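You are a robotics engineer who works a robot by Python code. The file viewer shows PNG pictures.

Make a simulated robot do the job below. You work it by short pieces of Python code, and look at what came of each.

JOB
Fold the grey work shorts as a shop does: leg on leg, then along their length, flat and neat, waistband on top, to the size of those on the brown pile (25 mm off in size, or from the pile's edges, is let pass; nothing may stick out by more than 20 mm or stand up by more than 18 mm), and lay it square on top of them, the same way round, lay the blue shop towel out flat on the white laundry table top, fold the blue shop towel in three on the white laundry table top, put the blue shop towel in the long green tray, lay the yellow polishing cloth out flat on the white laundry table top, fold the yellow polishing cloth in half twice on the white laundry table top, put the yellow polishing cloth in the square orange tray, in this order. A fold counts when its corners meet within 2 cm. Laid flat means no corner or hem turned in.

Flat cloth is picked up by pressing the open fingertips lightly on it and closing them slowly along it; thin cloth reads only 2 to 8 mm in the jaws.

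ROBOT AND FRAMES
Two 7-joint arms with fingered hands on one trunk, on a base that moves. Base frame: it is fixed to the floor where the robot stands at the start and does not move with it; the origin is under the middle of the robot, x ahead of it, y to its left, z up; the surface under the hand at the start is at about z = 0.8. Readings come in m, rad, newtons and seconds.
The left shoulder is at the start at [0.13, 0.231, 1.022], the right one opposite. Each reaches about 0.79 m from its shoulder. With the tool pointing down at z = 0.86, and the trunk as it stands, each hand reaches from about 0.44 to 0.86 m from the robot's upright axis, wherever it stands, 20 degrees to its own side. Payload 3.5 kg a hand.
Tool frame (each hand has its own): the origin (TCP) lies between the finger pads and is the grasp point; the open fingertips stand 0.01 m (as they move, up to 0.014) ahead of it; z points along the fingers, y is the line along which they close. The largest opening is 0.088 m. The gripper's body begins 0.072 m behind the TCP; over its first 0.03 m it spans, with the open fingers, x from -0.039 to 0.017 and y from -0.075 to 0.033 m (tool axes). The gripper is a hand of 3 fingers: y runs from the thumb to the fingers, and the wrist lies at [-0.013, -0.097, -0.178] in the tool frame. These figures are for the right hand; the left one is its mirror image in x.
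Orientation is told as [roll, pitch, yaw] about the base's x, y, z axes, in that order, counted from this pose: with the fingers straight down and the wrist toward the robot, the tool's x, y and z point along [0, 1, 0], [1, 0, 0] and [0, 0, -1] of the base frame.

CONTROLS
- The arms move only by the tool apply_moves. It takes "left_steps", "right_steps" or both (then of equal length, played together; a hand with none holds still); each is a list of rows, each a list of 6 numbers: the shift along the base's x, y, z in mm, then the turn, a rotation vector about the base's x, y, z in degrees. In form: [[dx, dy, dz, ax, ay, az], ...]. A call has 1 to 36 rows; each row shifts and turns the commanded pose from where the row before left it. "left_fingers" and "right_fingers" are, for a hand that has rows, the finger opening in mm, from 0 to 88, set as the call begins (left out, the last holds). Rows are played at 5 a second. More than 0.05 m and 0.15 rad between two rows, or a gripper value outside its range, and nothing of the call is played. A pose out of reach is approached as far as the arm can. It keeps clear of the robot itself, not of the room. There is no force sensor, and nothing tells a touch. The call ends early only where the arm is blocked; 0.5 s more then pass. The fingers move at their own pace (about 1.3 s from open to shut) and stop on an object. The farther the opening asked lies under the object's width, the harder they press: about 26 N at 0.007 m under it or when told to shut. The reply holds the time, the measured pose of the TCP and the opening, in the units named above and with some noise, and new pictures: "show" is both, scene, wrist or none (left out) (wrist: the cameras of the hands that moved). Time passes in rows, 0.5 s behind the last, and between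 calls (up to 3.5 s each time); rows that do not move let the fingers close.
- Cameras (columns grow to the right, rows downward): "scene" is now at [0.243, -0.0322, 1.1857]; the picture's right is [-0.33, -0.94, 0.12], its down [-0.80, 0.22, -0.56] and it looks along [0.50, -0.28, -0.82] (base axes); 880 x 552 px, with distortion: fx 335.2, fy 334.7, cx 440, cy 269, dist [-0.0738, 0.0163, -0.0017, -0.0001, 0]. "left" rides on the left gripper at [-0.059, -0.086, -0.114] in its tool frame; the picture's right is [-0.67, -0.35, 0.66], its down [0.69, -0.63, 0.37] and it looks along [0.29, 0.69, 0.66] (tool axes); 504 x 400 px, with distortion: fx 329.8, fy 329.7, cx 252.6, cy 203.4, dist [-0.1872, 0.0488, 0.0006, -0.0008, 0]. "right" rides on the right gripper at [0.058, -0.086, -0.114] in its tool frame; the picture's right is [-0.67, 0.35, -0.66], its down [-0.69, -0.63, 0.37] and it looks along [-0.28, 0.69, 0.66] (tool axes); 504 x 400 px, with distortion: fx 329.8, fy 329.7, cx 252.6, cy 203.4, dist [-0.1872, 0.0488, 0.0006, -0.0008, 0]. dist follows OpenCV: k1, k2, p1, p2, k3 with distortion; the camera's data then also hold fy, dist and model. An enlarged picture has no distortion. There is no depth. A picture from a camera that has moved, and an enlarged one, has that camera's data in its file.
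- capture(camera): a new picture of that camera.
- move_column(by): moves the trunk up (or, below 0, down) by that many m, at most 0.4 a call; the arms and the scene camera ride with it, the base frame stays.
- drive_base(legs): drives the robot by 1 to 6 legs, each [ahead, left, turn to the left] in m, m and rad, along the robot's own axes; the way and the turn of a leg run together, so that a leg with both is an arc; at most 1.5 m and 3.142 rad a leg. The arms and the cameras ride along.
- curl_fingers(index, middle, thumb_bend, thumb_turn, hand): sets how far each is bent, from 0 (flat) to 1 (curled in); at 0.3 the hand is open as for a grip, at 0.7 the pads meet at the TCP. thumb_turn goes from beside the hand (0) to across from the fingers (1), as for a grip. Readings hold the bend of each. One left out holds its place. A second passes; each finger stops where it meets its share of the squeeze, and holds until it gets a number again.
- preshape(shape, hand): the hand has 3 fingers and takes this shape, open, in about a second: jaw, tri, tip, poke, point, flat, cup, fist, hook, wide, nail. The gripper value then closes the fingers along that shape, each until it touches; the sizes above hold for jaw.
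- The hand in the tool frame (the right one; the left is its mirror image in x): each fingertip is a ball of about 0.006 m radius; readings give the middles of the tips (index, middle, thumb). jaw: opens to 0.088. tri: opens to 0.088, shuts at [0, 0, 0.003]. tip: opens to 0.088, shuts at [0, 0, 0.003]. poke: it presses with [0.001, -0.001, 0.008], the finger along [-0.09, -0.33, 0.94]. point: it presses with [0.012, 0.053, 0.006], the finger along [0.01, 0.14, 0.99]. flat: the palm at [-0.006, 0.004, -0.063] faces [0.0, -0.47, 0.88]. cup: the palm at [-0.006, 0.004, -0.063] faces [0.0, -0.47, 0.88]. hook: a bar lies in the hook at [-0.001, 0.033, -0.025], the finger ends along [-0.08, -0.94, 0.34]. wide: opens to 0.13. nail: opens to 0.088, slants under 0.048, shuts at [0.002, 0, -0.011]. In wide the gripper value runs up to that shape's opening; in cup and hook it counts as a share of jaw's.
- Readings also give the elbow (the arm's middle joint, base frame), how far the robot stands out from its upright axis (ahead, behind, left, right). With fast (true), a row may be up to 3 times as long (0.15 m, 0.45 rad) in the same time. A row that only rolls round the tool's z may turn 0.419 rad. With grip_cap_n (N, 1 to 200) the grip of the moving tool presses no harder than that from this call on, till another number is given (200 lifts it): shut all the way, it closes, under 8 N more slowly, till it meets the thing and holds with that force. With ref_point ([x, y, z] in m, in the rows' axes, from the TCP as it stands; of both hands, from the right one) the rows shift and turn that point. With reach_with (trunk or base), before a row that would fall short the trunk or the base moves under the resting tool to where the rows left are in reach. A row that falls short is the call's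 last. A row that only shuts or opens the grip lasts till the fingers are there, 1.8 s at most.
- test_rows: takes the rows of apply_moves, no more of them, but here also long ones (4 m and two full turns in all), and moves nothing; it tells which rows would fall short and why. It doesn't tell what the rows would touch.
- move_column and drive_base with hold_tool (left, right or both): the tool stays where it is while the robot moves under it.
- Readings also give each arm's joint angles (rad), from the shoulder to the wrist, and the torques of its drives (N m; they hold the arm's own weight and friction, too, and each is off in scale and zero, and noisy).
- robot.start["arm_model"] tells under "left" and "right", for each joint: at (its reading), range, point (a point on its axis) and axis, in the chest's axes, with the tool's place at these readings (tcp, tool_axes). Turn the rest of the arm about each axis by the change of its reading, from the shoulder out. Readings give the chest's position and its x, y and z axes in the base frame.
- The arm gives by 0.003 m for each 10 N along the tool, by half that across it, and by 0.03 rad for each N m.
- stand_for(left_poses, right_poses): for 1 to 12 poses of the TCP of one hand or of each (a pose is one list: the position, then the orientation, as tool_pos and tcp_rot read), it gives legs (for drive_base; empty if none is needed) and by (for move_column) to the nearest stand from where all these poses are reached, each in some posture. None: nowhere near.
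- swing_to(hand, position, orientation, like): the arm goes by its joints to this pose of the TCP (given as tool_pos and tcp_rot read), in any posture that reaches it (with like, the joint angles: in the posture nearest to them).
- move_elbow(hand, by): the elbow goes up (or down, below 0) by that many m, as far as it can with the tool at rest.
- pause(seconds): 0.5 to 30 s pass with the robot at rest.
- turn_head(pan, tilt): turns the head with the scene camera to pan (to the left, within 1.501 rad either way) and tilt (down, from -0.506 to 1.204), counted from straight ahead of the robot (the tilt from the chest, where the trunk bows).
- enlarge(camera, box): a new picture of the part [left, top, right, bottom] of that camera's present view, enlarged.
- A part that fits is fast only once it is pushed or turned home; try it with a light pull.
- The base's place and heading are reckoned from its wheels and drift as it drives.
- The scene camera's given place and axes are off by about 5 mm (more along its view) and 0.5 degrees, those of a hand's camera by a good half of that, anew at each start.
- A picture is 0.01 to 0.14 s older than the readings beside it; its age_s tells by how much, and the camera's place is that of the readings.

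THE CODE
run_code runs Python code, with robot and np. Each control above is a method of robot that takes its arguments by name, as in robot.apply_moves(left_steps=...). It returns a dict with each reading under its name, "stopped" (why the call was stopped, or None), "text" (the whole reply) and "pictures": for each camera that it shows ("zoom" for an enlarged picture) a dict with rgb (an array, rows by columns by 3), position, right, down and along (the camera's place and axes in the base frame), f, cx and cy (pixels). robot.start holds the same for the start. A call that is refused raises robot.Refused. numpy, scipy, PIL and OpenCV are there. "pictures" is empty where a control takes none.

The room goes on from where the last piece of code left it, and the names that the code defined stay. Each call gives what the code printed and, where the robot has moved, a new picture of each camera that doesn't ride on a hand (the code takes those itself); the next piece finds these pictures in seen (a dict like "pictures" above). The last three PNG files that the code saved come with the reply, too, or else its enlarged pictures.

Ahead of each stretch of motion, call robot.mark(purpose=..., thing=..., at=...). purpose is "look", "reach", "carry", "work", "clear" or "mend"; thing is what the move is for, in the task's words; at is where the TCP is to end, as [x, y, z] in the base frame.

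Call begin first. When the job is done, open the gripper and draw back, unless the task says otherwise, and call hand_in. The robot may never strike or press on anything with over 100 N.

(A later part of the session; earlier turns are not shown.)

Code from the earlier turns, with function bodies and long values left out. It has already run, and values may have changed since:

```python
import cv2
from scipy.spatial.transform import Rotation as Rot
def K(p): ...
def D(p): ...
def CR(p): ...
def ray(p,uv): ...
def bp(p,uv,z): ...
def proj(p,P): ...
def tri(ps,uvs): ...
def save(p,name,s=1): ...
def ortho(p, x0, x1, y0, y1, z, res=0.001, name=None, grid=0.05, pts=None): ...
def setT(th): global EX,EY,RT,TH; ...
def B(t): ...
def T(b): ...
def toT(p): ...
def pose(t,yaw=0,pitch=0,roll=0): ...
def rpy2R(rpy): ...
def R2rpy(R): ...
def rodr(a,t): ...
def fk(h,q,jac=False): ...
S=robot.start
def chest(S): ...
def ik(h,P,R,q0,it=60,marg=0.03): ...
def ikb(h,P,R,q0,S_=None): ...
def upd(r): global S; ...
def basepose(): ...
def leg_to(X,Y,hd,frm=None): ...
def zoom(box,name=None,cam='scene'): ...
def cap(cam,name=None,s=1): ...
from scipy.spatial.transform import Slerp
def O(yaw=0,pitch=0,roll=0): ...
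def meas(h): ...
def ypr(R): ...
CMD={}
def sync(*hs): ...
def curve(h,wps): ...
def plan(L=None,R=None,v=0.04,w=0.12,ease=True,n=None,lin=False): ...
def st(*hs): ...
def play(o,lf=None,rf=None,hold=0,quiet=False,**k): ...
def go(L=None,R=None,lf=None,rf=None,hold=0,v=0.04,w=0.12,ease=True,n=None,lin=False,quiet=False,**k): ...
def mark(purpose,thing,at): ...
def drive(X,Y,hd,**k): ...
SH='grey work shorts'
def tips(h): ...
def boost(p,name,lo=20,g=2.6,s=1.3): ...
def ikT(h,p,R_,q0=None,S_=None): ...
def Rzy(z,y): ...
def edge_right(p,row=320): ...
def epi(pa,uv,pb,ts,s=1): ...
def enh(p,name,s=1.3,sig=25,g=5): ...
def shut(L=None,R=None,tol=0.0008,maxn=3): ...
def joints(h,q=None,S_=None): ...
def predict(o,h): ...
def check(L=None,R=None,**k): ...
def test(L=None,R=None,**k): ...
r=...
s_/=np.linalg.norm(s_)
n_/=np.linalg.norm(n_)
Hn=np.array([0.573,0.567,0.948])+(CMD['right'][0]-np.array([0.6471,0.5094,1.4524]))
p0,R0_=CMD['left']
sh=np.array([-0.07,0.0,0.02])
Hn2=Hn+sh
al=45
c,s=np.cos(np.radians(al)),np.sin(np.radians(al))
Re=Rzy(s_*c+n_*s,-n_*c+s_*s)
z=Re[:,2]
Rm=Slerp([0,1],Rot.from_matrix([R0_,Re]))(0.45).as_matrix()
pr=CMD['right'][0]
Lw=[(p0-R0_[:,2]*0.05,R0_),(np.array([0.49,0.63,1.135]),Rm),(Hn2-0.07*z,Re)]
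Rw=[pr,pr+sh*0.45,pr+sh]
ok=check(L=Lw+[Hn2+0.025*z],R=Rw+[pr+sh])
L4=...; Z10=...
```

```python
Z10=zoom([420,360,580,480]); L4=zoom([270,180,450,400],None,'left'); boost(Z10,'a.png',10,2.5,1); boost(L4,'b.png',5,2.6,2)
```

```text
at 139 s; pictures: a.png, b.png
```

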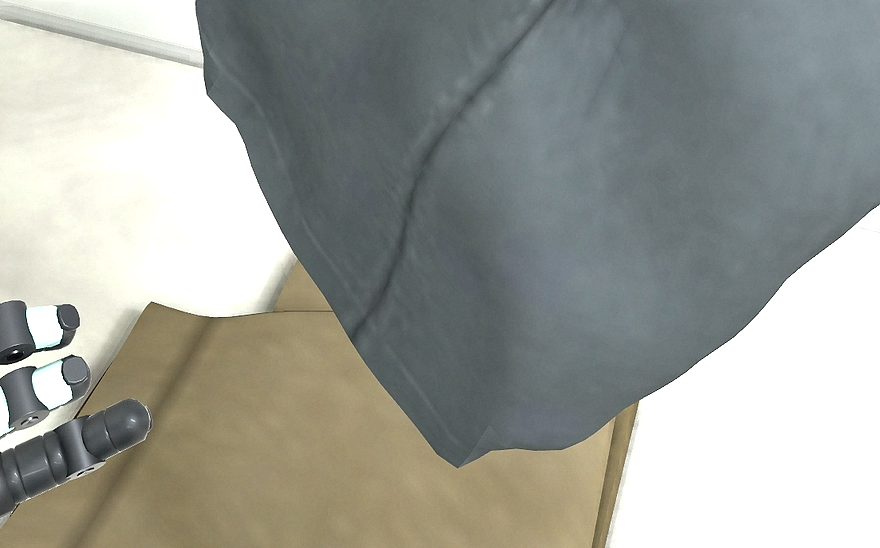

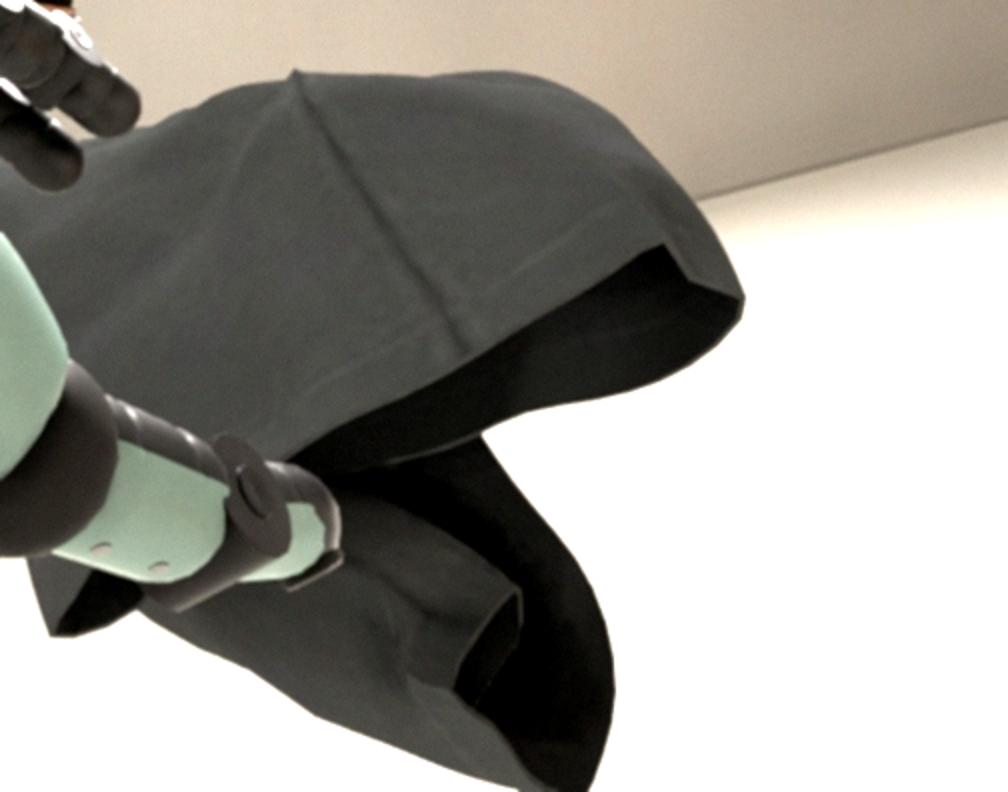

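```python
p,R_=meas('left')
out={}
for n,a_,b_ in [('H',(353,342),(472,355)),('C2',(458,467),(663,243)),('C1',(207,93),(52,636)),('knee',(415,180),(296,72))]:
    X,e=tri([Z10,L4],[np.array(a_),np.array(b_)/2]); out[n]=X; print(n,X,np.round(e,1),'tool',(X-p)@R_)
sd=out['knee']-out['H']; sd/=np.linalg.norm(sd); print('seam dir',sd,'cam',L4['position'],'ray',ray(L4,(472/2,355/2)))
for uv in [(400,462),(500,422),(600,398),(700,357),(743,300)]:
    d=ray(L4,np.array(uv)/2)[0]; t=((out['H']-L4['position'])@sd)/(d@sd); X=L4['position']+t*d; print(uv,X,(X-p)@R_)
```

```text
H [0.4935 0.5549 1.1272] [4.2 3.1] tool [-0.0118 -0.0045  0.0802]
C2 [0.476  0.5182 1.1138] [7.2 4.8] tool [-0.0517 -0.0039  0.0959]
C1 [0.545  0.6298 1.1632] [16.4 14. ] tool [ 0.0835 -0.008   0.059 ]
knee [0.4474 0.527  1.223 ] [9.3 3.9] tool [-0.0117  0.1009  0.1111]
seam dir [-0.4196 -0.2534  0.8716] cam [0.4123 0.6839 0.9743] ray [[ 0.3774 -0.5932  0.7111]]
(400, 462) [0.5189 0.5642 1.1422] [ 0.0171 -0.0076  0.0907]
(500, 422) [0.5124 0.5454 1.1336] [-0.0026 -0.0101  0.0995]
(600, 398) [0.5104 0.5254 1.1268] [-0.0193 -0.0138  0.1121]
(700, 357) [0.5038 0.507  1.1183] [-0.0388 -0.0162  0.1205]
(743, 300) [0.4908 0.5034 1.111 ] [-0.0526 -0.0144  0.1143]
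at 139 s; pictures: none, as the robot has not moved
```

```python
p,R_=CMD['left']; Hc=out['H']
for rot in (25,35):
    Rn=R_@rodr([1,0,0],np.radians(-rot)); print(rot,Rn[:,2],Rn[:,1],np.degrees(np.arccos(Rn[:,2]@sd)))
    check(L=[(Hc-0.05*Rn[:,2],Rn),Hc+0.025*Rn[:,2]+0.015*Rn[:,1]])
```

```text
25 [ 0.2179 -0.7296  0.6483] [-0.7453  0.3044  0.5931] 48.81745963358161
left model ok False min elbow [0.146 0.747 0.961] min wrist z 0.933 q_end [ 1.11  0.   -0.28  0.54 -1.06  2.47 -0.37]
7 rows: left hand would fall short: row 4, 5 (row 4: joint 6 at its end (1 is at the shoulder); short by 0.004 m and 0.035 rad; another posture of the arm reaches the last pose; with reach_with the robot looks for a place from which the rows are in reach)
35 [ 0.0852 -0.6656  0.7414] [-0.7719  0.4264  0.4716] 38.81758600124051
left model ok False min elbow [0.146 0.747 0.961] min wrist z 0.932 q_end [ 1.16 -0.03 -0.3   0.45 -1.26  2.83 -0.67]
9 rows: left hand would fall short: row 4, 5, 6 (row 4: joint 6 at its end (1 is at the shoulder); short by 0.004 m and 0.052 rad; the last pose is in reach with the trunk moved by -0.1 m; with reach_with the robot looks for a place from which the rows are in reach)
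at 139 s; pictures: scene
```

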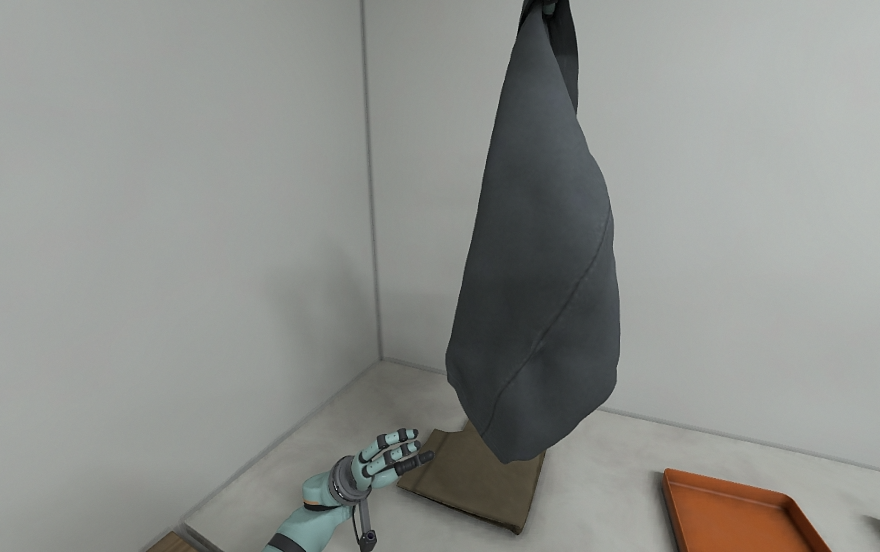

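```python
def c2px(p):
    g=p['rgb'][400:480,460:540].astype(int); m=(g[:,:,2]>=g[:,:,0]+3)&(g.sum(2)<330); ys,xs=np.where(m); 
    r=m[35]; return 460+np.where(r)[0].min(),400+ys.max()
xs=[]
for i in range(24):
    r=robot.capture(camera='scene'); xs.append(c2px(r['pictures']['scene']))
xs=np.array(xs); print(xs.T, proj(toT(r['pictures']['scene']),out['H']),proj(toT(r['pictures']['scene']),out['C2']))
for rot in (10,15,20):
    Rn=R_@rodr([1,0,0],np.radians(-rot)); print(rot)
    check(L=[(Hc-0.035*Rn[:,2]+0.0*Rn[:,1],Rn),Hc+0.025*Rn[:,2]+0.015*Rn[:,1]])
```

```text
[[482 482 483 482 483 483 482 482 483 483 484 482 482 482 482 482 482 482
  482 482 482 483 482 482]
 [462 461 462 461 462 461 461 462 461 461 461 462 461 462 461 461 461 461
  462 461 461 462 461 462]] [480.817 436.579] [504.3681 463.0398]
10
left model ok True min elbow [0.146 0.747 0.961] min wrist z 0.964 q_end [ 0.9   0.07 -0.24  0.98 -0.87  1.82  0.12]
5 rows: every row is in reach
15
left model ok True min elbow [0.146 0.747 0.961] min wrist z 0.953 q_end [ 0.95  0.05 -0.25  0.86 -0.89  1.99 -0.  ]
5 rows: every row is in reach
20
left model ok True min elbow [0.146 0.747 0.961] min wrist z 0.946 q_end [ 1.02  0.03 -0.27  0.72 -0.94  2.19 -0.15]
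6 rows: every row is in reach
at 139 s; pictures: scene
```

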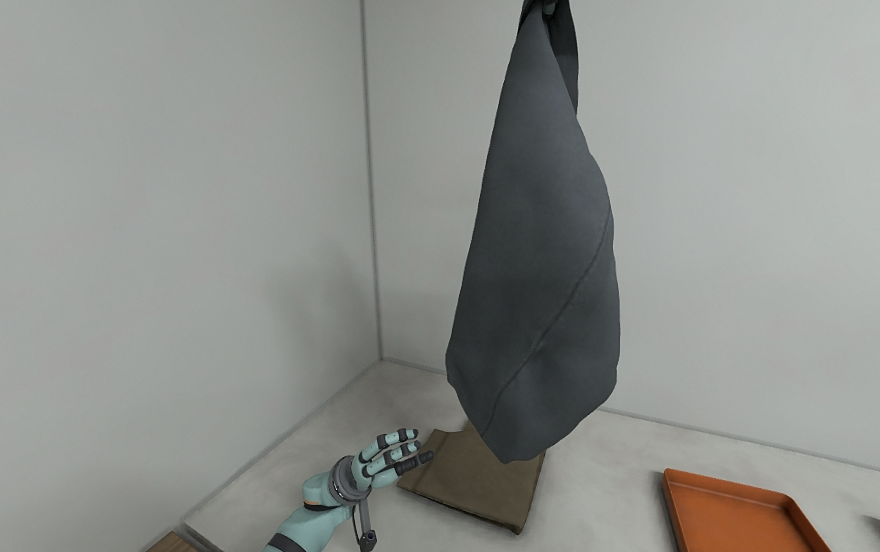

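```python
Rn=R_@rodr([1,0,0],np.radians(-19)); Hc=out['H']+[0,0.003,0]
f=lambda x,y,z: Hc+Rn@np.array([x,y,z])
Lw=[(f(-0.003,0.0,-0.03),Rn),f(-0.003,0.008,0.0),f(-0.003,0.028,0.004)]
if check(L=Lw+[f(-0.003,0.018,0.022)]):
    go(L=Lw,v=[0.02,0.012,0.008],w=0.1)
    L4=zoom([200,150,450,400],None,'left'); Z10=zoom([420,360,580,480]); boost(Z10,'a.png',10,2.5,1); boost(L4,'b.png',5,2.6,2)
```

```text
left model ok True min elbow [0.146 0.747 0.961] min wrist z 0.951 q_end [ 0.98  0.05 -0.26  0.8  -0.91  2.12 -0.09]
6 rows: every row is in reach
left at [0.4733 0.5608 1.1485] ypr [162.8 -41.  140.2] err [0.6 1.4 1.9] w 0.0644 q [ 0.91  0.09 -0.26  0.93 -0.88  2.06 -0.02]
at 142 s; pictures: scene, a.png, b.png
```

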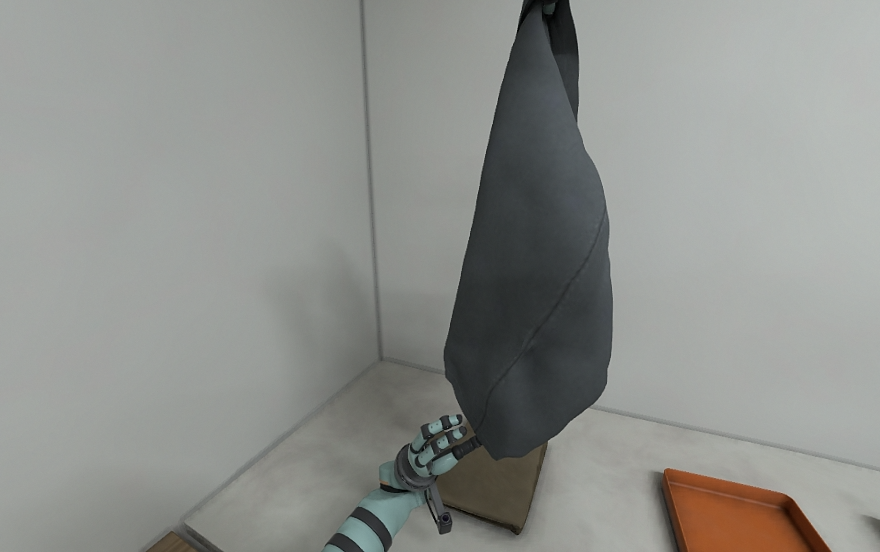

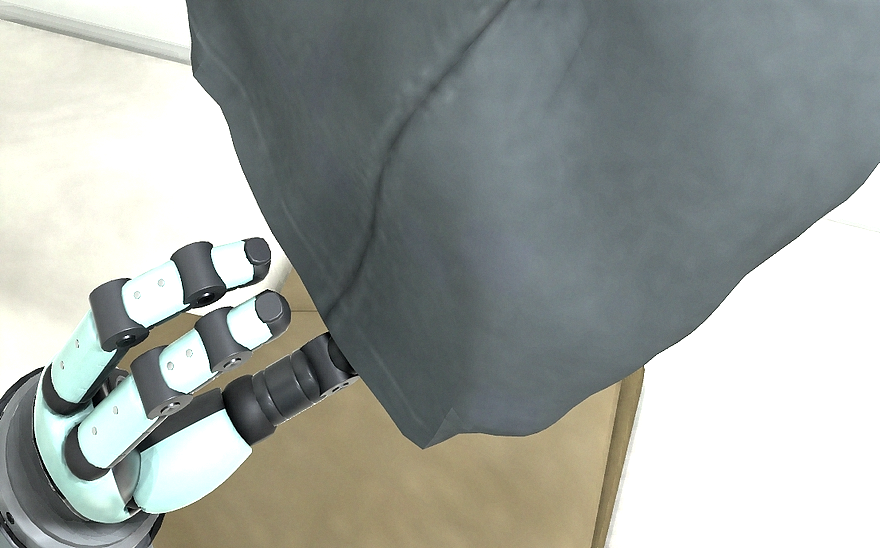

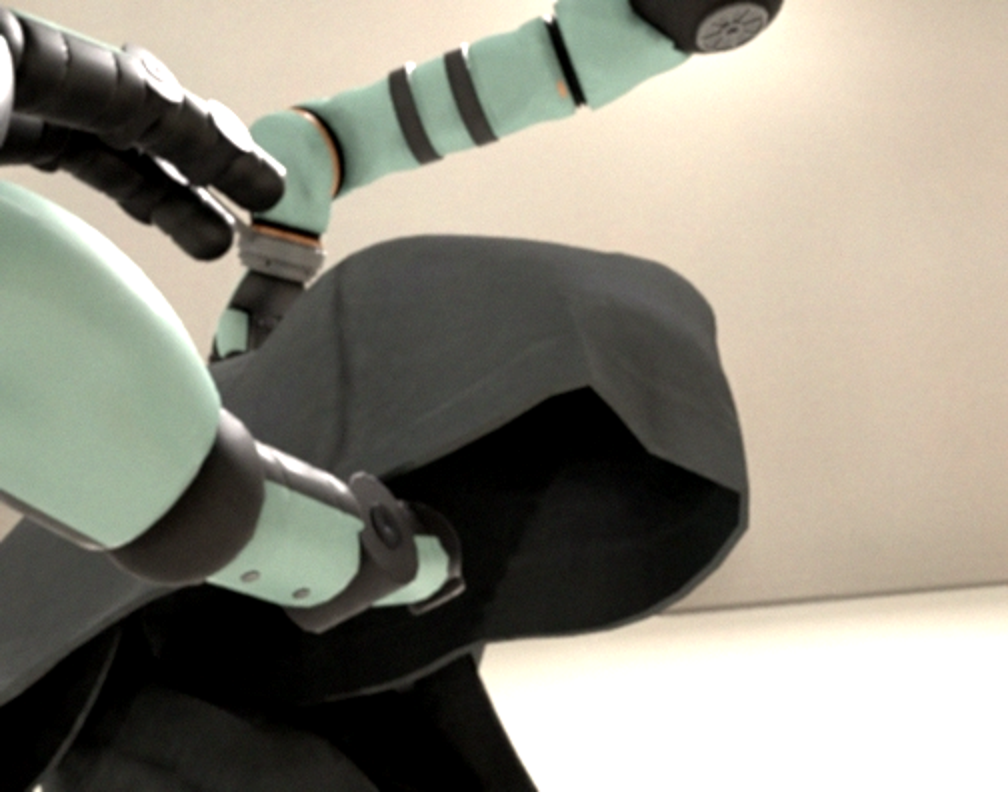

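```python
go(L=[f(0.002,0.030,0.016),f(0.003,0.022,0.027)],lf=0,n=7,ease=False,lin=True)
shut(L=1)
L4=zoom([200,150,450,400],None,'left'); Z10=zoom([420,360,580,480]); boost(Z10,'a.png',10,2.5,1); boost(L4,'b.png',5,2.6,2)
```

```text
left at [0.4864 0.5451 1.1588] ypr [162.8 -40.9 140.3] err [-1.1  0.8 -0.1] w 0.0 q [ 0.97  0.06 -0.26  0.85 -0.88  2.06 -0.05]
left at [0.4863 0.545  1.1589] ypr [162.8 -40.9 140.3] err [-1.2  0.8  0. ] w 0.0 q [ 0.97  0.06 -0.26  0.85 -0.88  2.06 -0.05]
[[[-0.0048, 0.0032, 0.0043], [0.0086, -0.0022, 0.0029], [-0.0008, -0.0061, 0.003]]]
at 147 s; pictures: scene, a.png, b.png
```

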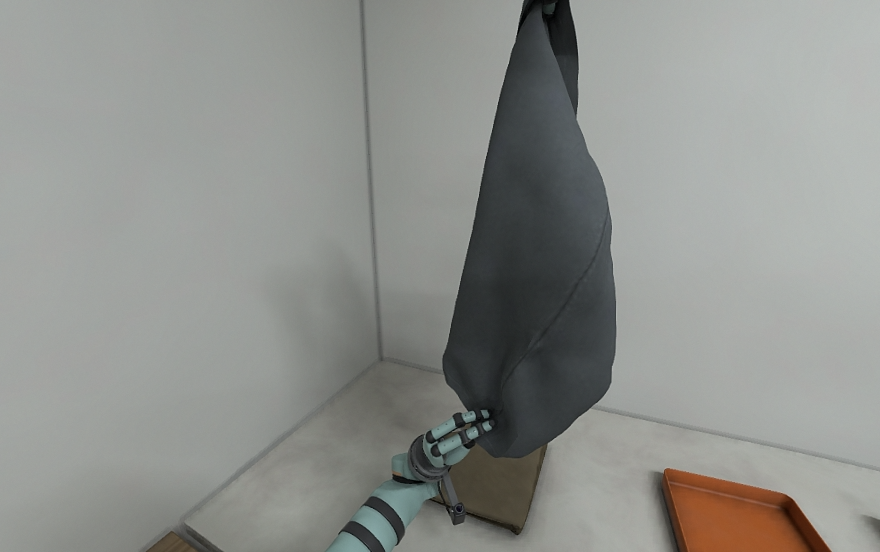

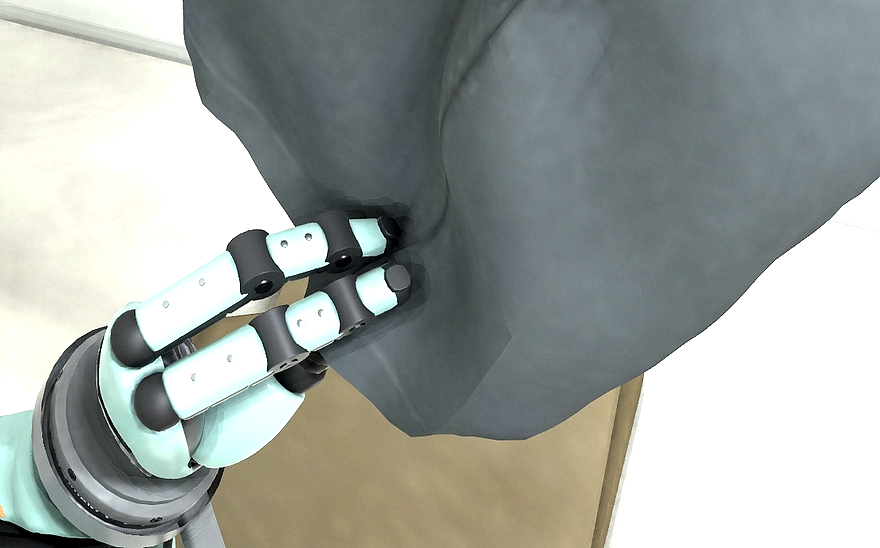

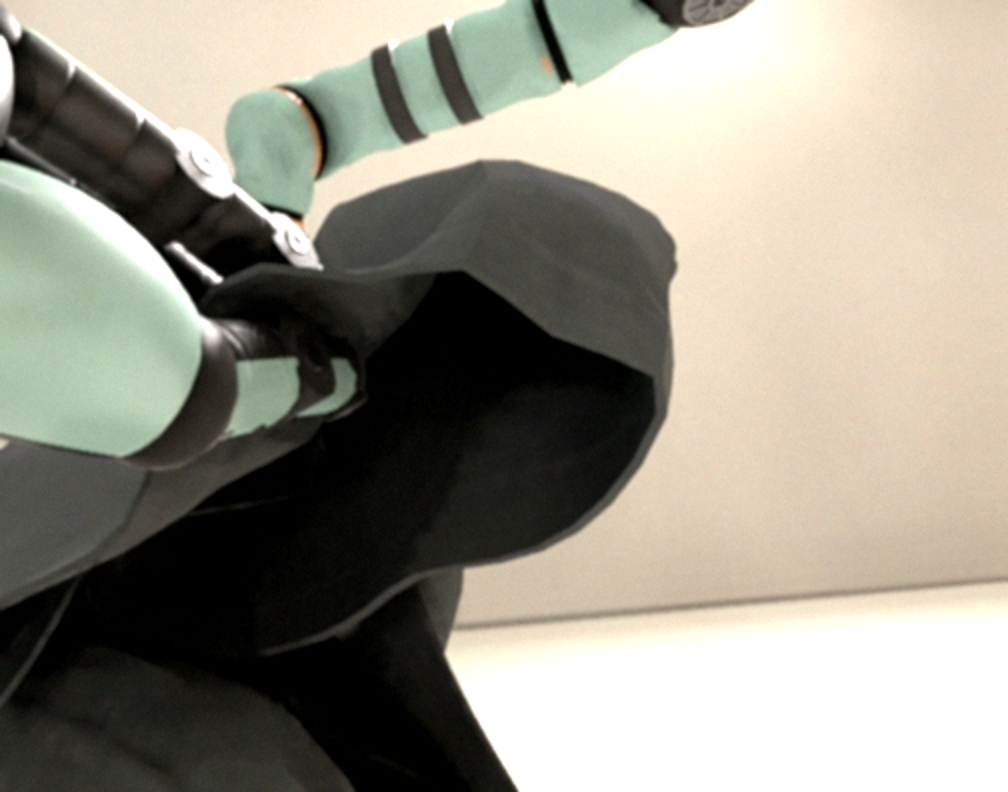

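```python
pl,Rl=CMD['left']; pr,Rr=CMD['right']
def mid(Ra,Rb,t): return Slerp([0,1],Rot.from_matrix([Ra,Rb]))(t).as_matrix()
for yw,pt,P in ((-75,-65,[0.50,0.53,1.60]),(-65,-65,[0.50,0.53,1.60]),(-75,-80,[0.48,0.52,1.60]),(-55,-65,[0.50,0.53,1.60])):
    Re=O(yw,pt,0)
    Lw=[([0.49,0.66,1.27],mid(Rl,Re,0.35)),([0.50,0.68,1.45],mid(Rl,Re,0.7)),(P,Re)]
    Rw=[([0.58,0.40,1.55],O(15,-50,5)),([0.58,0.33,1.40],O(15,-35,15)),([0.55,0.38,1.22],O(15,-25,25))]
    print(yw,pt); check(L=Lw,R=Rw,v=0.03)
```

```text
-75 -65
left model ok False min elbow [0.214 0.715 1.011] min wrist z 0.998 q_end [ 2.22  0.52 -0.79  0.32 -0.76  1.44  1.85]
right model ok True min elbow [ 0.325 -0.013  1.338] min wrist z 1.298 q_end [ 2.14  1.6  -1.75  2.24 -2.4   0.83 -1.7 ]
20 rows: left hand would fall short: row 17, 18, 19 (row 17: the arm is stretched; short by 0.007 m and 0.017 rad; the last pose is in reach with the trunk moved by 0.05 m; with reach_with the robot looks for a place from which the rows are in reach)
-65 -65
left model ok True min elbow [0.211 0.714 1.007] min wrist z 0.998 q_end [ 2.18  0.59 -0.73  0.52 -0.88  1.2   2.06]
right model ok True min elbow [ 0.325 -0.013  1.338] min wrist z 1.298 q_end [ 2.14  1.6  -1.75  2.24 -2.4   0.83 -1.7 ]
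20 rows: every row is in reach
-75 -80
left model ok True min elbow [0.216 0.712 1.012] min wrist z 0.998 q_end [ 1.96  0.57 -0.52  0.8  -0.67  0.99  2.01]
right model ok True min elbow [ 0.325 -0.013  1.338] min wrist z 1.298 q_end [ 2.14  1.6  -1.75  2.24 -2.4   0.83 -1.7 ]
20 rows: every row is in reach
-55 -65
left model ok True min elbow [0.209 0.713 1.004] min wrist z 0.998 q_end [ 2.15  0.74 -0.88  0.87 -0.85  0.85  2.36]
right model ok True min elbow [ 0.325 -0.013  1.338] min wrist z 1.298 q_end [ 2.14  1.6  -1.75  2.24 -2.4   0.83 -1.7 ]
20 rows: every row is in reach
at 148 s; pictures: scene
```

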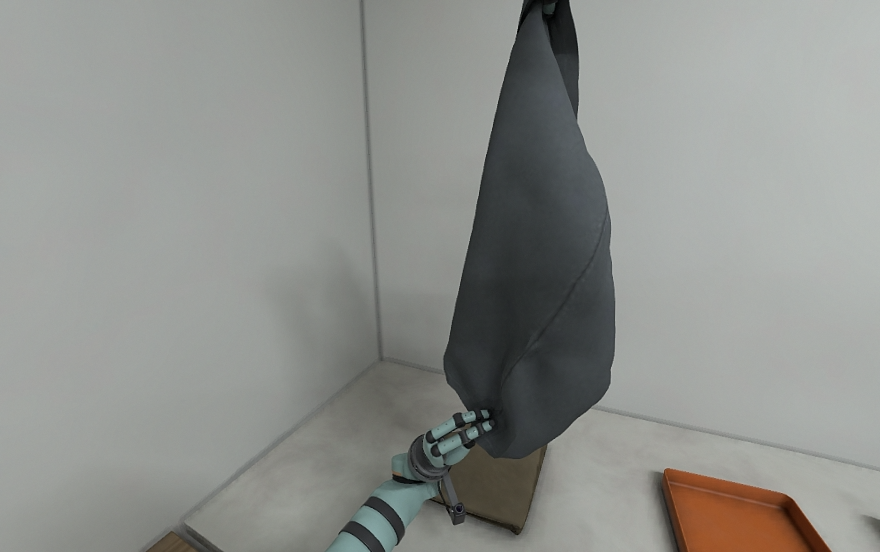

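```python
def mirror(R_):
    hd=np.radians(basepose()[2]); n=np.array([-np.sin(hd),np.cos(hd),0]); return (np.eye(3)-2*np.outer(n,n))@R_@np.diag([-1,1,1.])
Re=O(-75,-80,0)
Lw=[([0.49,0.66,1.27],mid(Rl,Re,0.35)),([0.50,0.68,1.45],mid(Rl,Re,0.7)),([0.48,0.53,1.60],Re)]
Rw=[([0.58,0.40,1.55],O(15,-50,5)),([0.58,0.33,1.40],O(20,-45,15)),([0.54,0.41,1.20],O(40,-55,20))]
Rup=O(70,-110,0)
R2w=[([0.52,0.31,1.15],mid(Rw[-1][1],Rup,0.6)),([0.47,0.34,1.10],Rup)]
if check(L=Lw+[Lw[-1]]*2,R=Rw+R2w,v=0.03):
    mark('work',SH,[0.48,0.53,1.60])
    go(L=Lw,R=Rw,v=0.027)
    print(S['left_fingertips'])
    L4=cap('left'); boost(L4,'b.png',5,2,1.5)
```

```text
left model ok True min elbow [0.216 0.712 1.012] min wrist z 0.998 q_end [ 1.96  0.58 -0.53  0.79 -0.66  1.02  2.  ]
right model ok True min elbow [0.197 0.053 0.918] min wrist z 0.948 q_end [ 0.07  0.5  -0.13  1.89 -2.74 -1.08 -2.09]
28 rows: every row is in reach
left at [0.4766 0.5289 1.6021] ypr [-77.6 -80.    2.2] err [-3.4 -1.1  2.1] w 0.0 q [ 1.96  0.6  -0.53  0.82 -0.65  1.    2.01]
right at [0.5375 0.4083 1.2019] ypr [ 39.8 -54.9  20.3] err [-2.5 -1.7  1.9] w 0.0001 q [ 0.74  1.36 -0.43  2.26 -2.88  0.46 -1.9 ]
[[-0.005, 0.0018, 0.0033], [0.0098, -0.0028, 0.0031], [-0.0001, -0.0039, 0.0021]]
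at 153 s; pictures: scene, b.png
```

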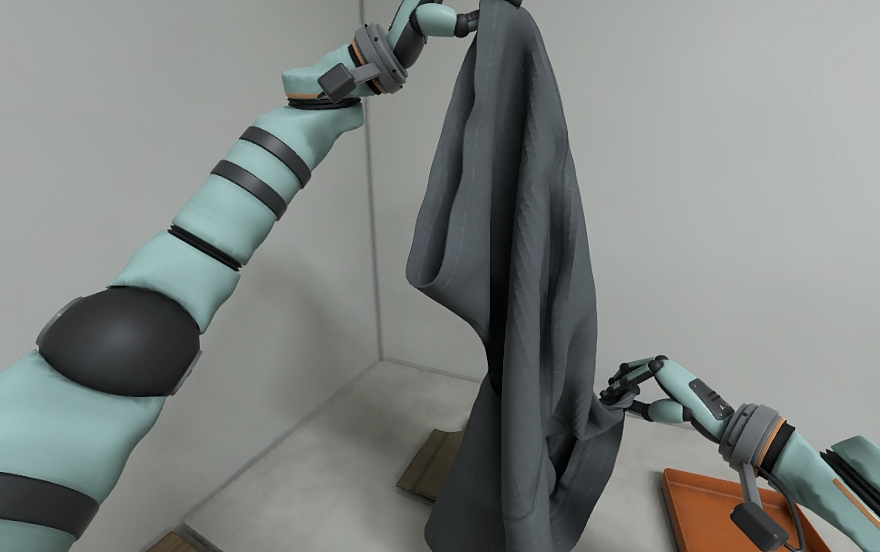

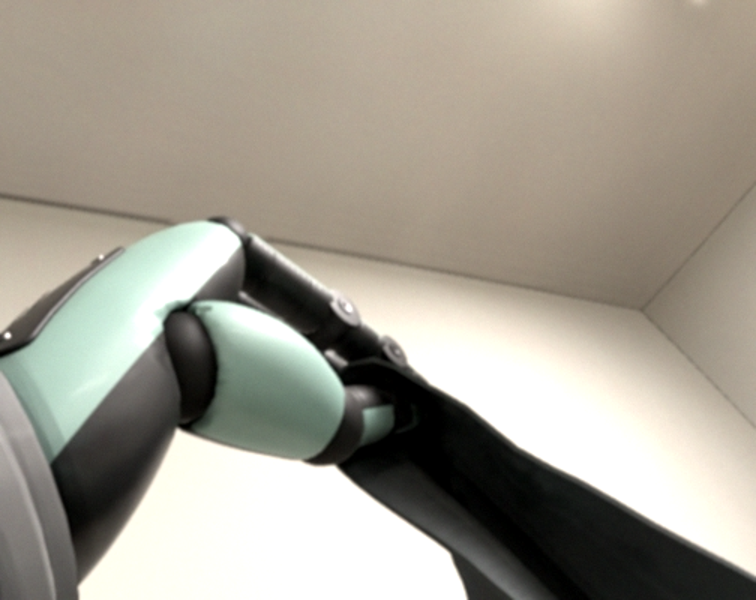

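```python
mark('clear',SH,[0.47,0.34,1.10])
Rr=CMD['right'][1]
w1=([0.54,0.44,1.125],mid(Rr,Rup,0.2))
R2w=[([0.52,0.36,1.12],mid(Rr,Rup,0.55)),([0.47,0.35,1.10],Rup)]
if check(R=[w1]+R2w,v=0.03):
    go(R=[w1],v=0.02)
    go(R=[CMD['right']],rf=64)
    go(R=R2w,v=0.03); print(T(S['right_elbow']))
    upd(robot.turn_head(pan=0.0,tilt=0.5))
    R4=cap('right'); boost(R4,'b.png',5,2,2)
```

```text
right model ok True min elbow [0.211 0.042 0.927] min wrist z 0.948 q_end [ 0.1   0.57 -0.22  1.89 -2.63 -1.07 -2.21]
11 rows: every row is in reach
right at [0.5388 0.4377 1.1259] ypr [ 36.3 -65.3  26. ] err [-1.2 -2.3  0.9] w 0.0001 q [ 0.42  0.8  -0.28  2.16 -2.81  0.29 -2.48]
right at [0.5401 0.4398 1.127 ] ypr [ 36.3 -65.3  26. ] err [ 0.1 -0.2  2. ] w 0.0517 q [ 0.43  0.8  -0.28  2.16 -2.82  0.29 -2.48]
right at [0.468  0.3513 1.1026] ypr [-109.1  -70.2  179.1] err [-2.   1.3  2.6] w 0.0661 q [ 0.1   0.64 -0.27  1.93 -2.52 -1.08 -2.31]
[0.2143 0.0261 0.9409]
at 161 s; pictures: scene, b.png
```

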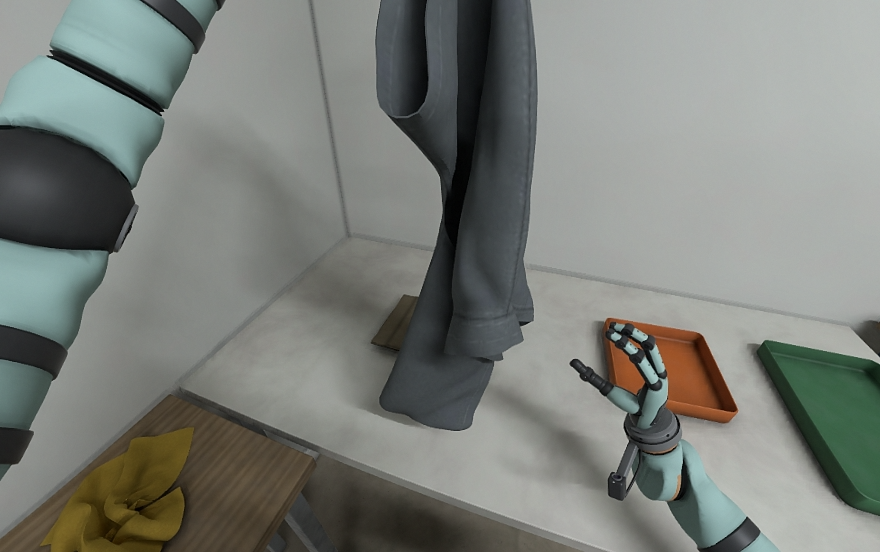

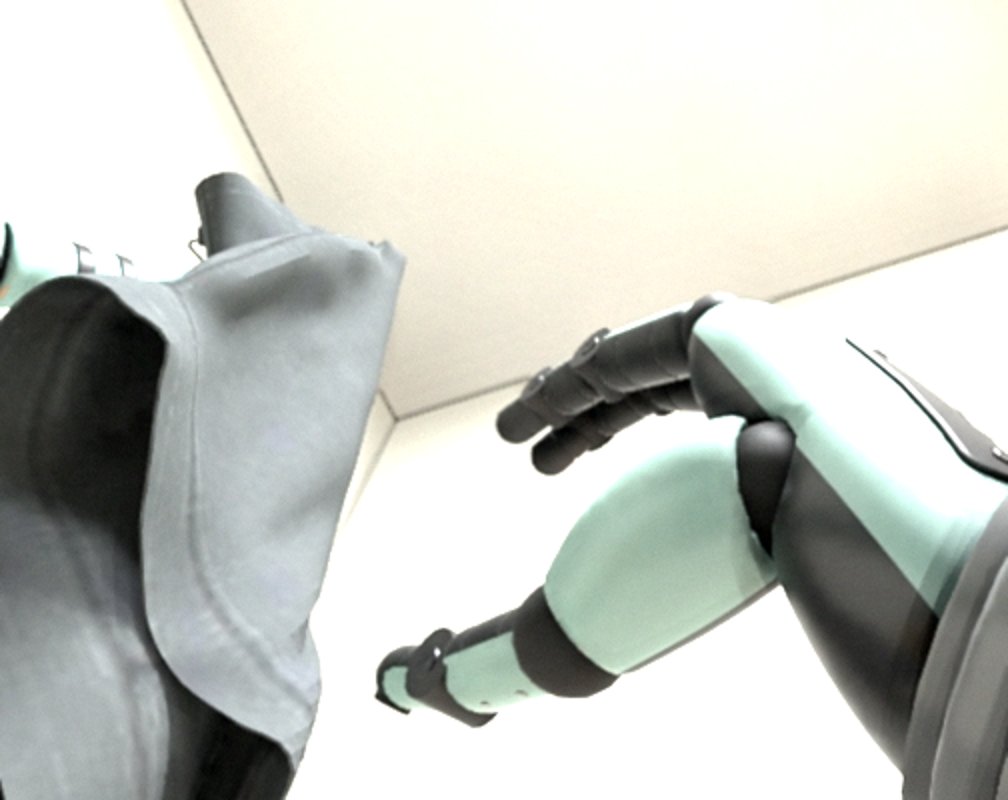

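```python
Z11=zoom([420,260,580,380]); R4=zoom([0,70,230,300],None,'right'); boost(Z11,'a.png',10,2.2,1.2); boost(R4,'b.png',5,1.7,2)
```

```text
at 164 s; pictures: a.png, b.png
```

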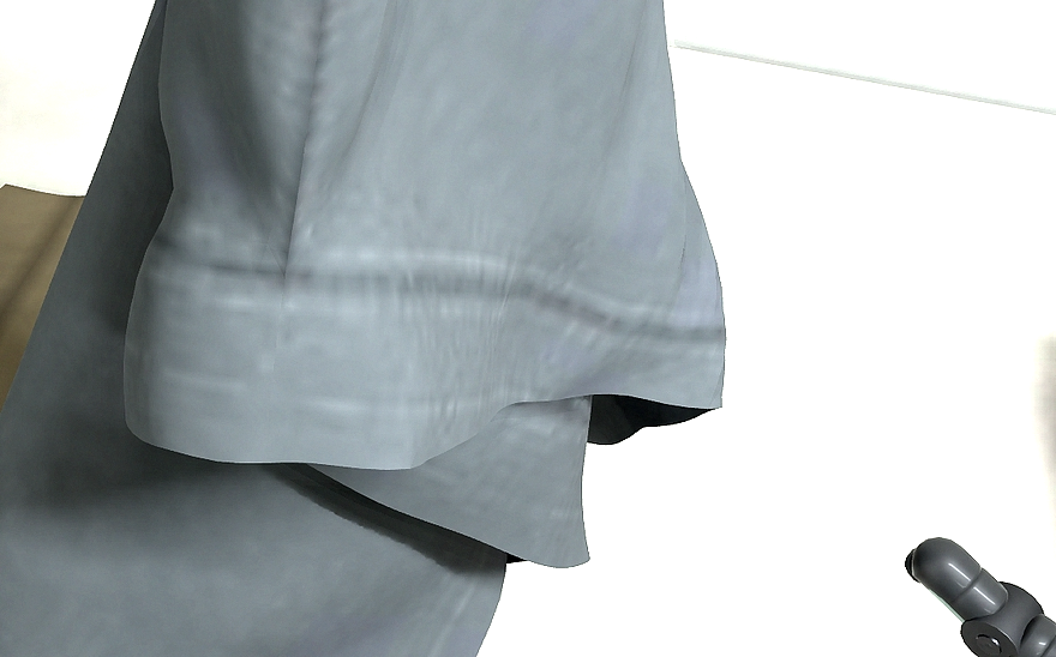

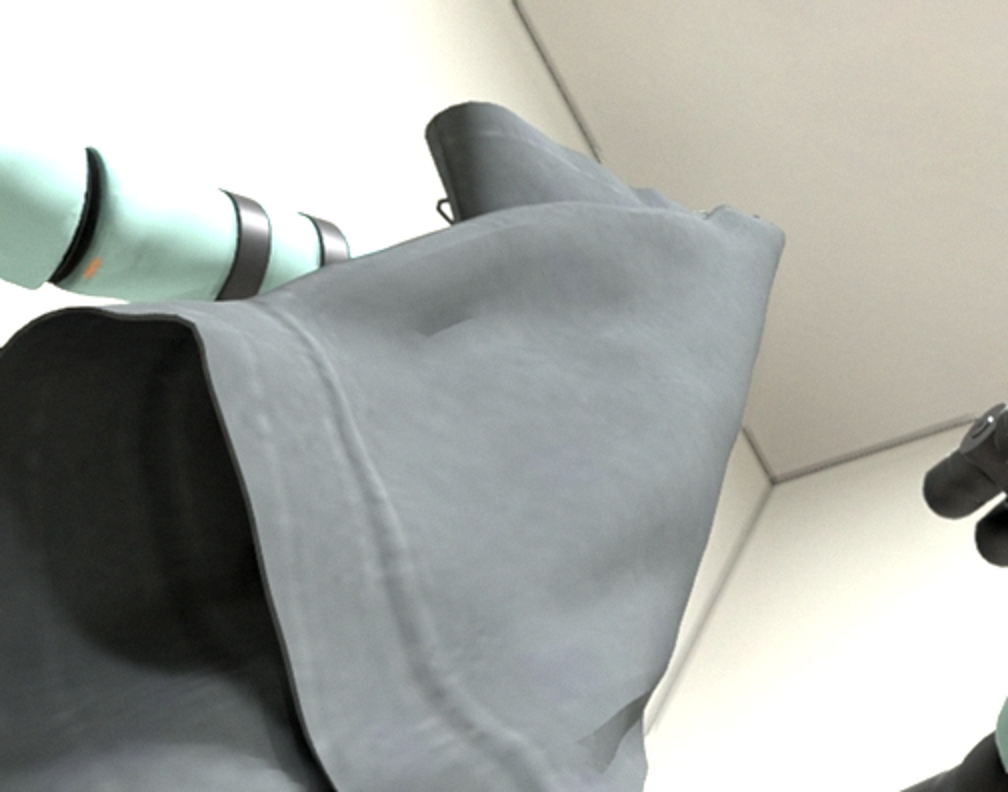

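```python
upd(robot.pause(seconds=16))
ims=[];Zs=[];Rs_=[]
for i in range(4):
    z_=zoom([420,260,580,380]); r_=zoom([0,70,230,300],None,'right'); Zs.append(z_);Rs_.append(r_)
    ims.append(np.hstack([cv2.resize(z_['rgb'],(440,274)),cv2.resize(r_['rgb'],(345,274))]))
    if i<3: upd(robot.pause(seconds=0.5))
boost({'rgb':np.vstack(ims)},'a.png',10,2.0,1)
```

```text
at 185 s; pictures: scene, a.png
```

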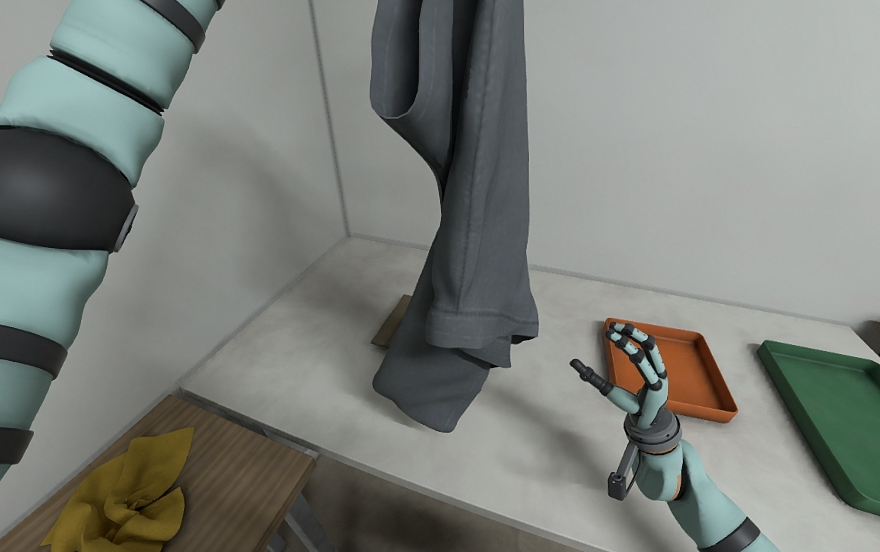

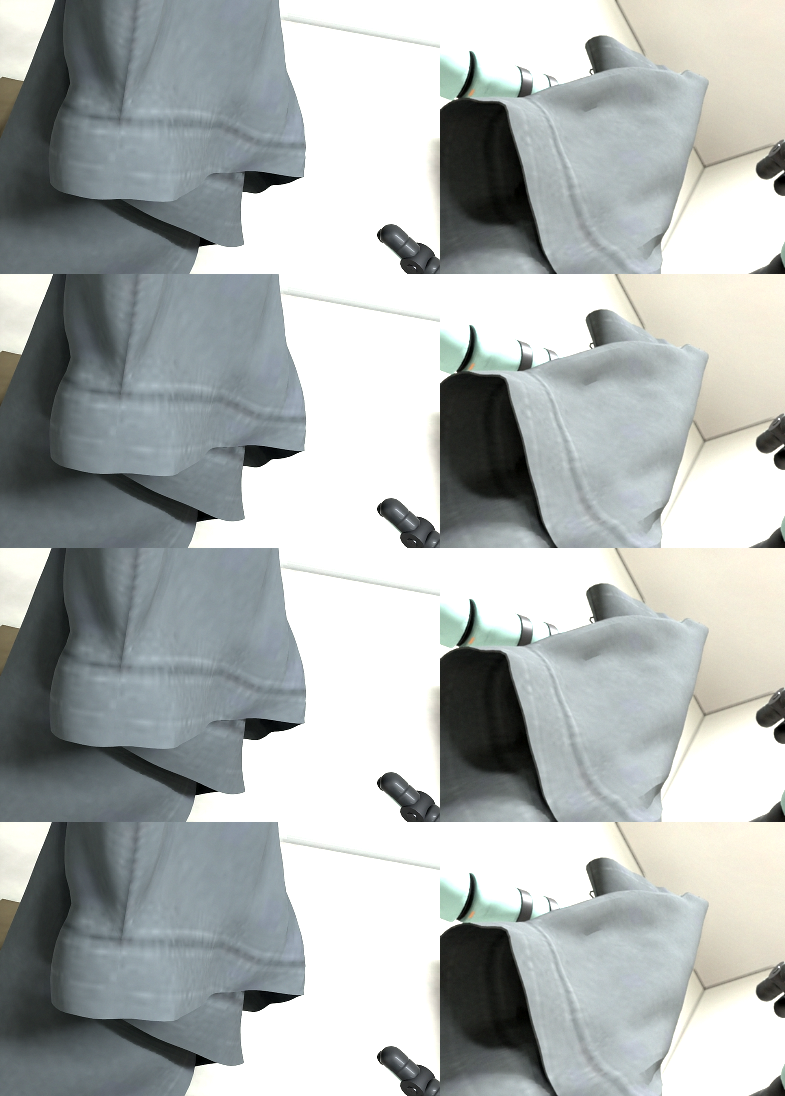

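```python
Z11=Zs[-1];R4=Rs_[-1]; boost(Z11,'a.png',10,2.2,1.2); boost(R4,'b.png',5,1.9,2)
def curvematch(pa,uvs,pb,poly,sa=1,sb=1):
    poly=np.array(poly,float)/sb
    dense=np.vstack([np.linspace(poly[i],poly[i+1],40) for i in range(len(poly)-1)])
    res=[]
    for uv in uvs:
        best=None
        for w in dense[::2]:
            X,e=tri([pa,pb],[np.array(uv)/sa,w])
            if best is None or sum(e)<best[0]: best=(sum(e),X,w*sb)
        print(uv,best[1].round(4),'err %.1f'%best[0],best[2].round(0)); res.append(best[1])
    return res
```

```text
at 185 s; pictures: a.png, b.png
```

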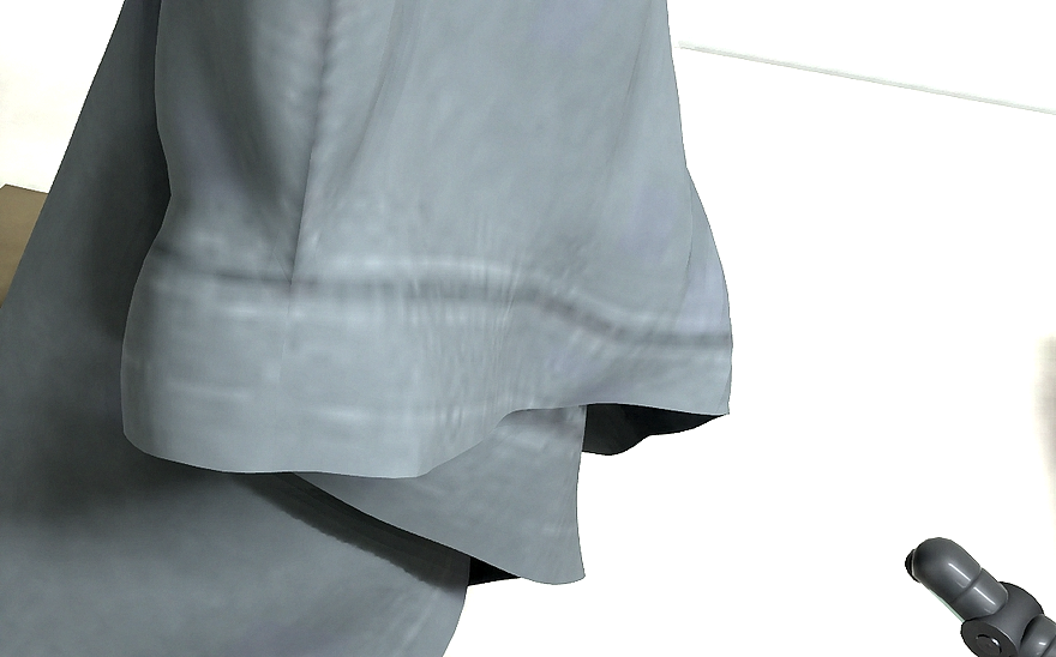

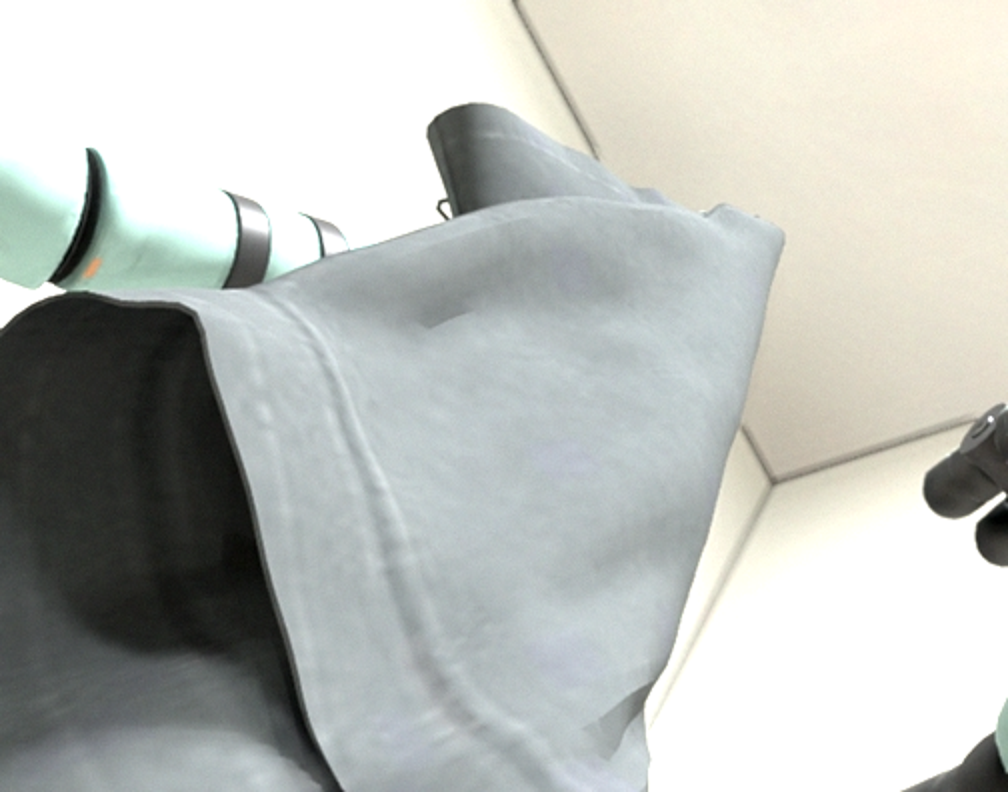

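```python
poly=[(0,330),(40,303),(75,293),(130,302),(175,302),(197,315),(207,355),(235,440),(260,540),(285,640),(310,730),(345,790)]
E=curvematch(Z11,[(125,432),(160,456),(215,471),(278,472),(350,476),(420,477),(480,440),(510,412),(600,403),(728,412)],R4,poly,1.2,2)
J=curvematch(Z11,[(292,285),(420,290),(520,295)],R4,[(200,285),(262,290),(300,315),(335,370),(365,460),(395,550),(425,650),(470,715),(540,770)],1.2,2)
print(basepose(),Z11['position'])
```

```text
(125, 432) [0.366  0.5294 1.1612] err 8.2 [  0. 330.]
(160, 456) [0.3666 0.5227 1.1563] err 6.8 [  0. 330.]
(215, 471) [0.3667 0.5122 1.1548] err 0.3 [ 23. 315.]
(278, 472) [0.3677 0.5    1.158 ] err 0.8 [ 81. 294.]
(350, 476) [0.3733 0.4876 1.1555] err 0.0 [132. 302.]
(420, 477) [0.379  0.4753 1.1538] err 0.1 [189. 310.]
(480, 440) [0.4123 0.469  1.1327] err 0.1 [248. 491.]
(510, 412) [0.4397 0.4664 1.1153] err 0.1 [289. 654.]
(600, 403) [0.4615 0.4508 1.099 ] err 28.2 [344. 788.]
(728, 412) [0.46   0.4292 1.0953] err 109.3 [344. 788.]
(292, 285) [0.3786 0.5019 1.1945] err 0.9 [238. 288.]
(420, 290) [0.3973 0.4819 1.1835] err 0.5 [320. 346.]
(520, 295) [0.439  0.4675 1.151 ] err 0.5 [394. 548.]
(np.float64(0.010710570645639102), np.float64(0.39211800988534656), np.float64(19.631376734962984)) [0.1432 0.4367 1.4127]
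at 185 s; pictures: none, as the robot has not moved
```

```python
Rg=O(57,-122,0); Wp=np.array([0.523,0.42,1.158])
Lw=[([0.58,0.52,1.60],O(-30,-75,0))]; Rw=[(Wp-0.085*Rg[:,2],Rg)]
if check(L=Lw*2,R=Rw+[Wp+0.03*Rg[:,2]+0.01*Rg[:,1]]):
    mark('reach',SH,Wp)
    go(L=Lw,R=Rw,n=24,ease=True)
    upd(robot.pause(seconds=6)); print(T(S['right_elbow']))
    Z11=zoom([470,220,670,370]); R4=cap('right'); boost(Z11,'a.png',10,2.2,1.2); boost(R4,'b.png',5,1.8,2)
```

```text
left model ok True min elbow [0.239 0.747 1.334] min wrist z 1.535 q_end [ 2.35  0.73 -1.47  0.98 -0.82  0.06  2.97]
right model ok True min elbow [0.222 0.097 0.908] min wrist z 0.936 q_end [ 0.47  0.31 -0.26  1.7  -2.56 -0.98 -2.62]
11 rows: every row is in reach
left at [0.5792 0.5226 1.6032] ypr [-31.6 -75.    1.4] err [-0.8  2.6  3.2] w 0.0 q [ 2.35  0.75 -1.48  1.   -0.86  0.06  3.01]
right at [0.4813 0.3614 1.1147] ypr [-122.4  -58.4  180. ] err [-2.4  1.8  1.7] w 0.0661 q [ 0.16  0.41 -0.25  1.84 -2.52 -1.18 -2.49]
[0.2094 0.0908 0.909 ]
at 196 s; pictures: scene, a.png, b.png
```

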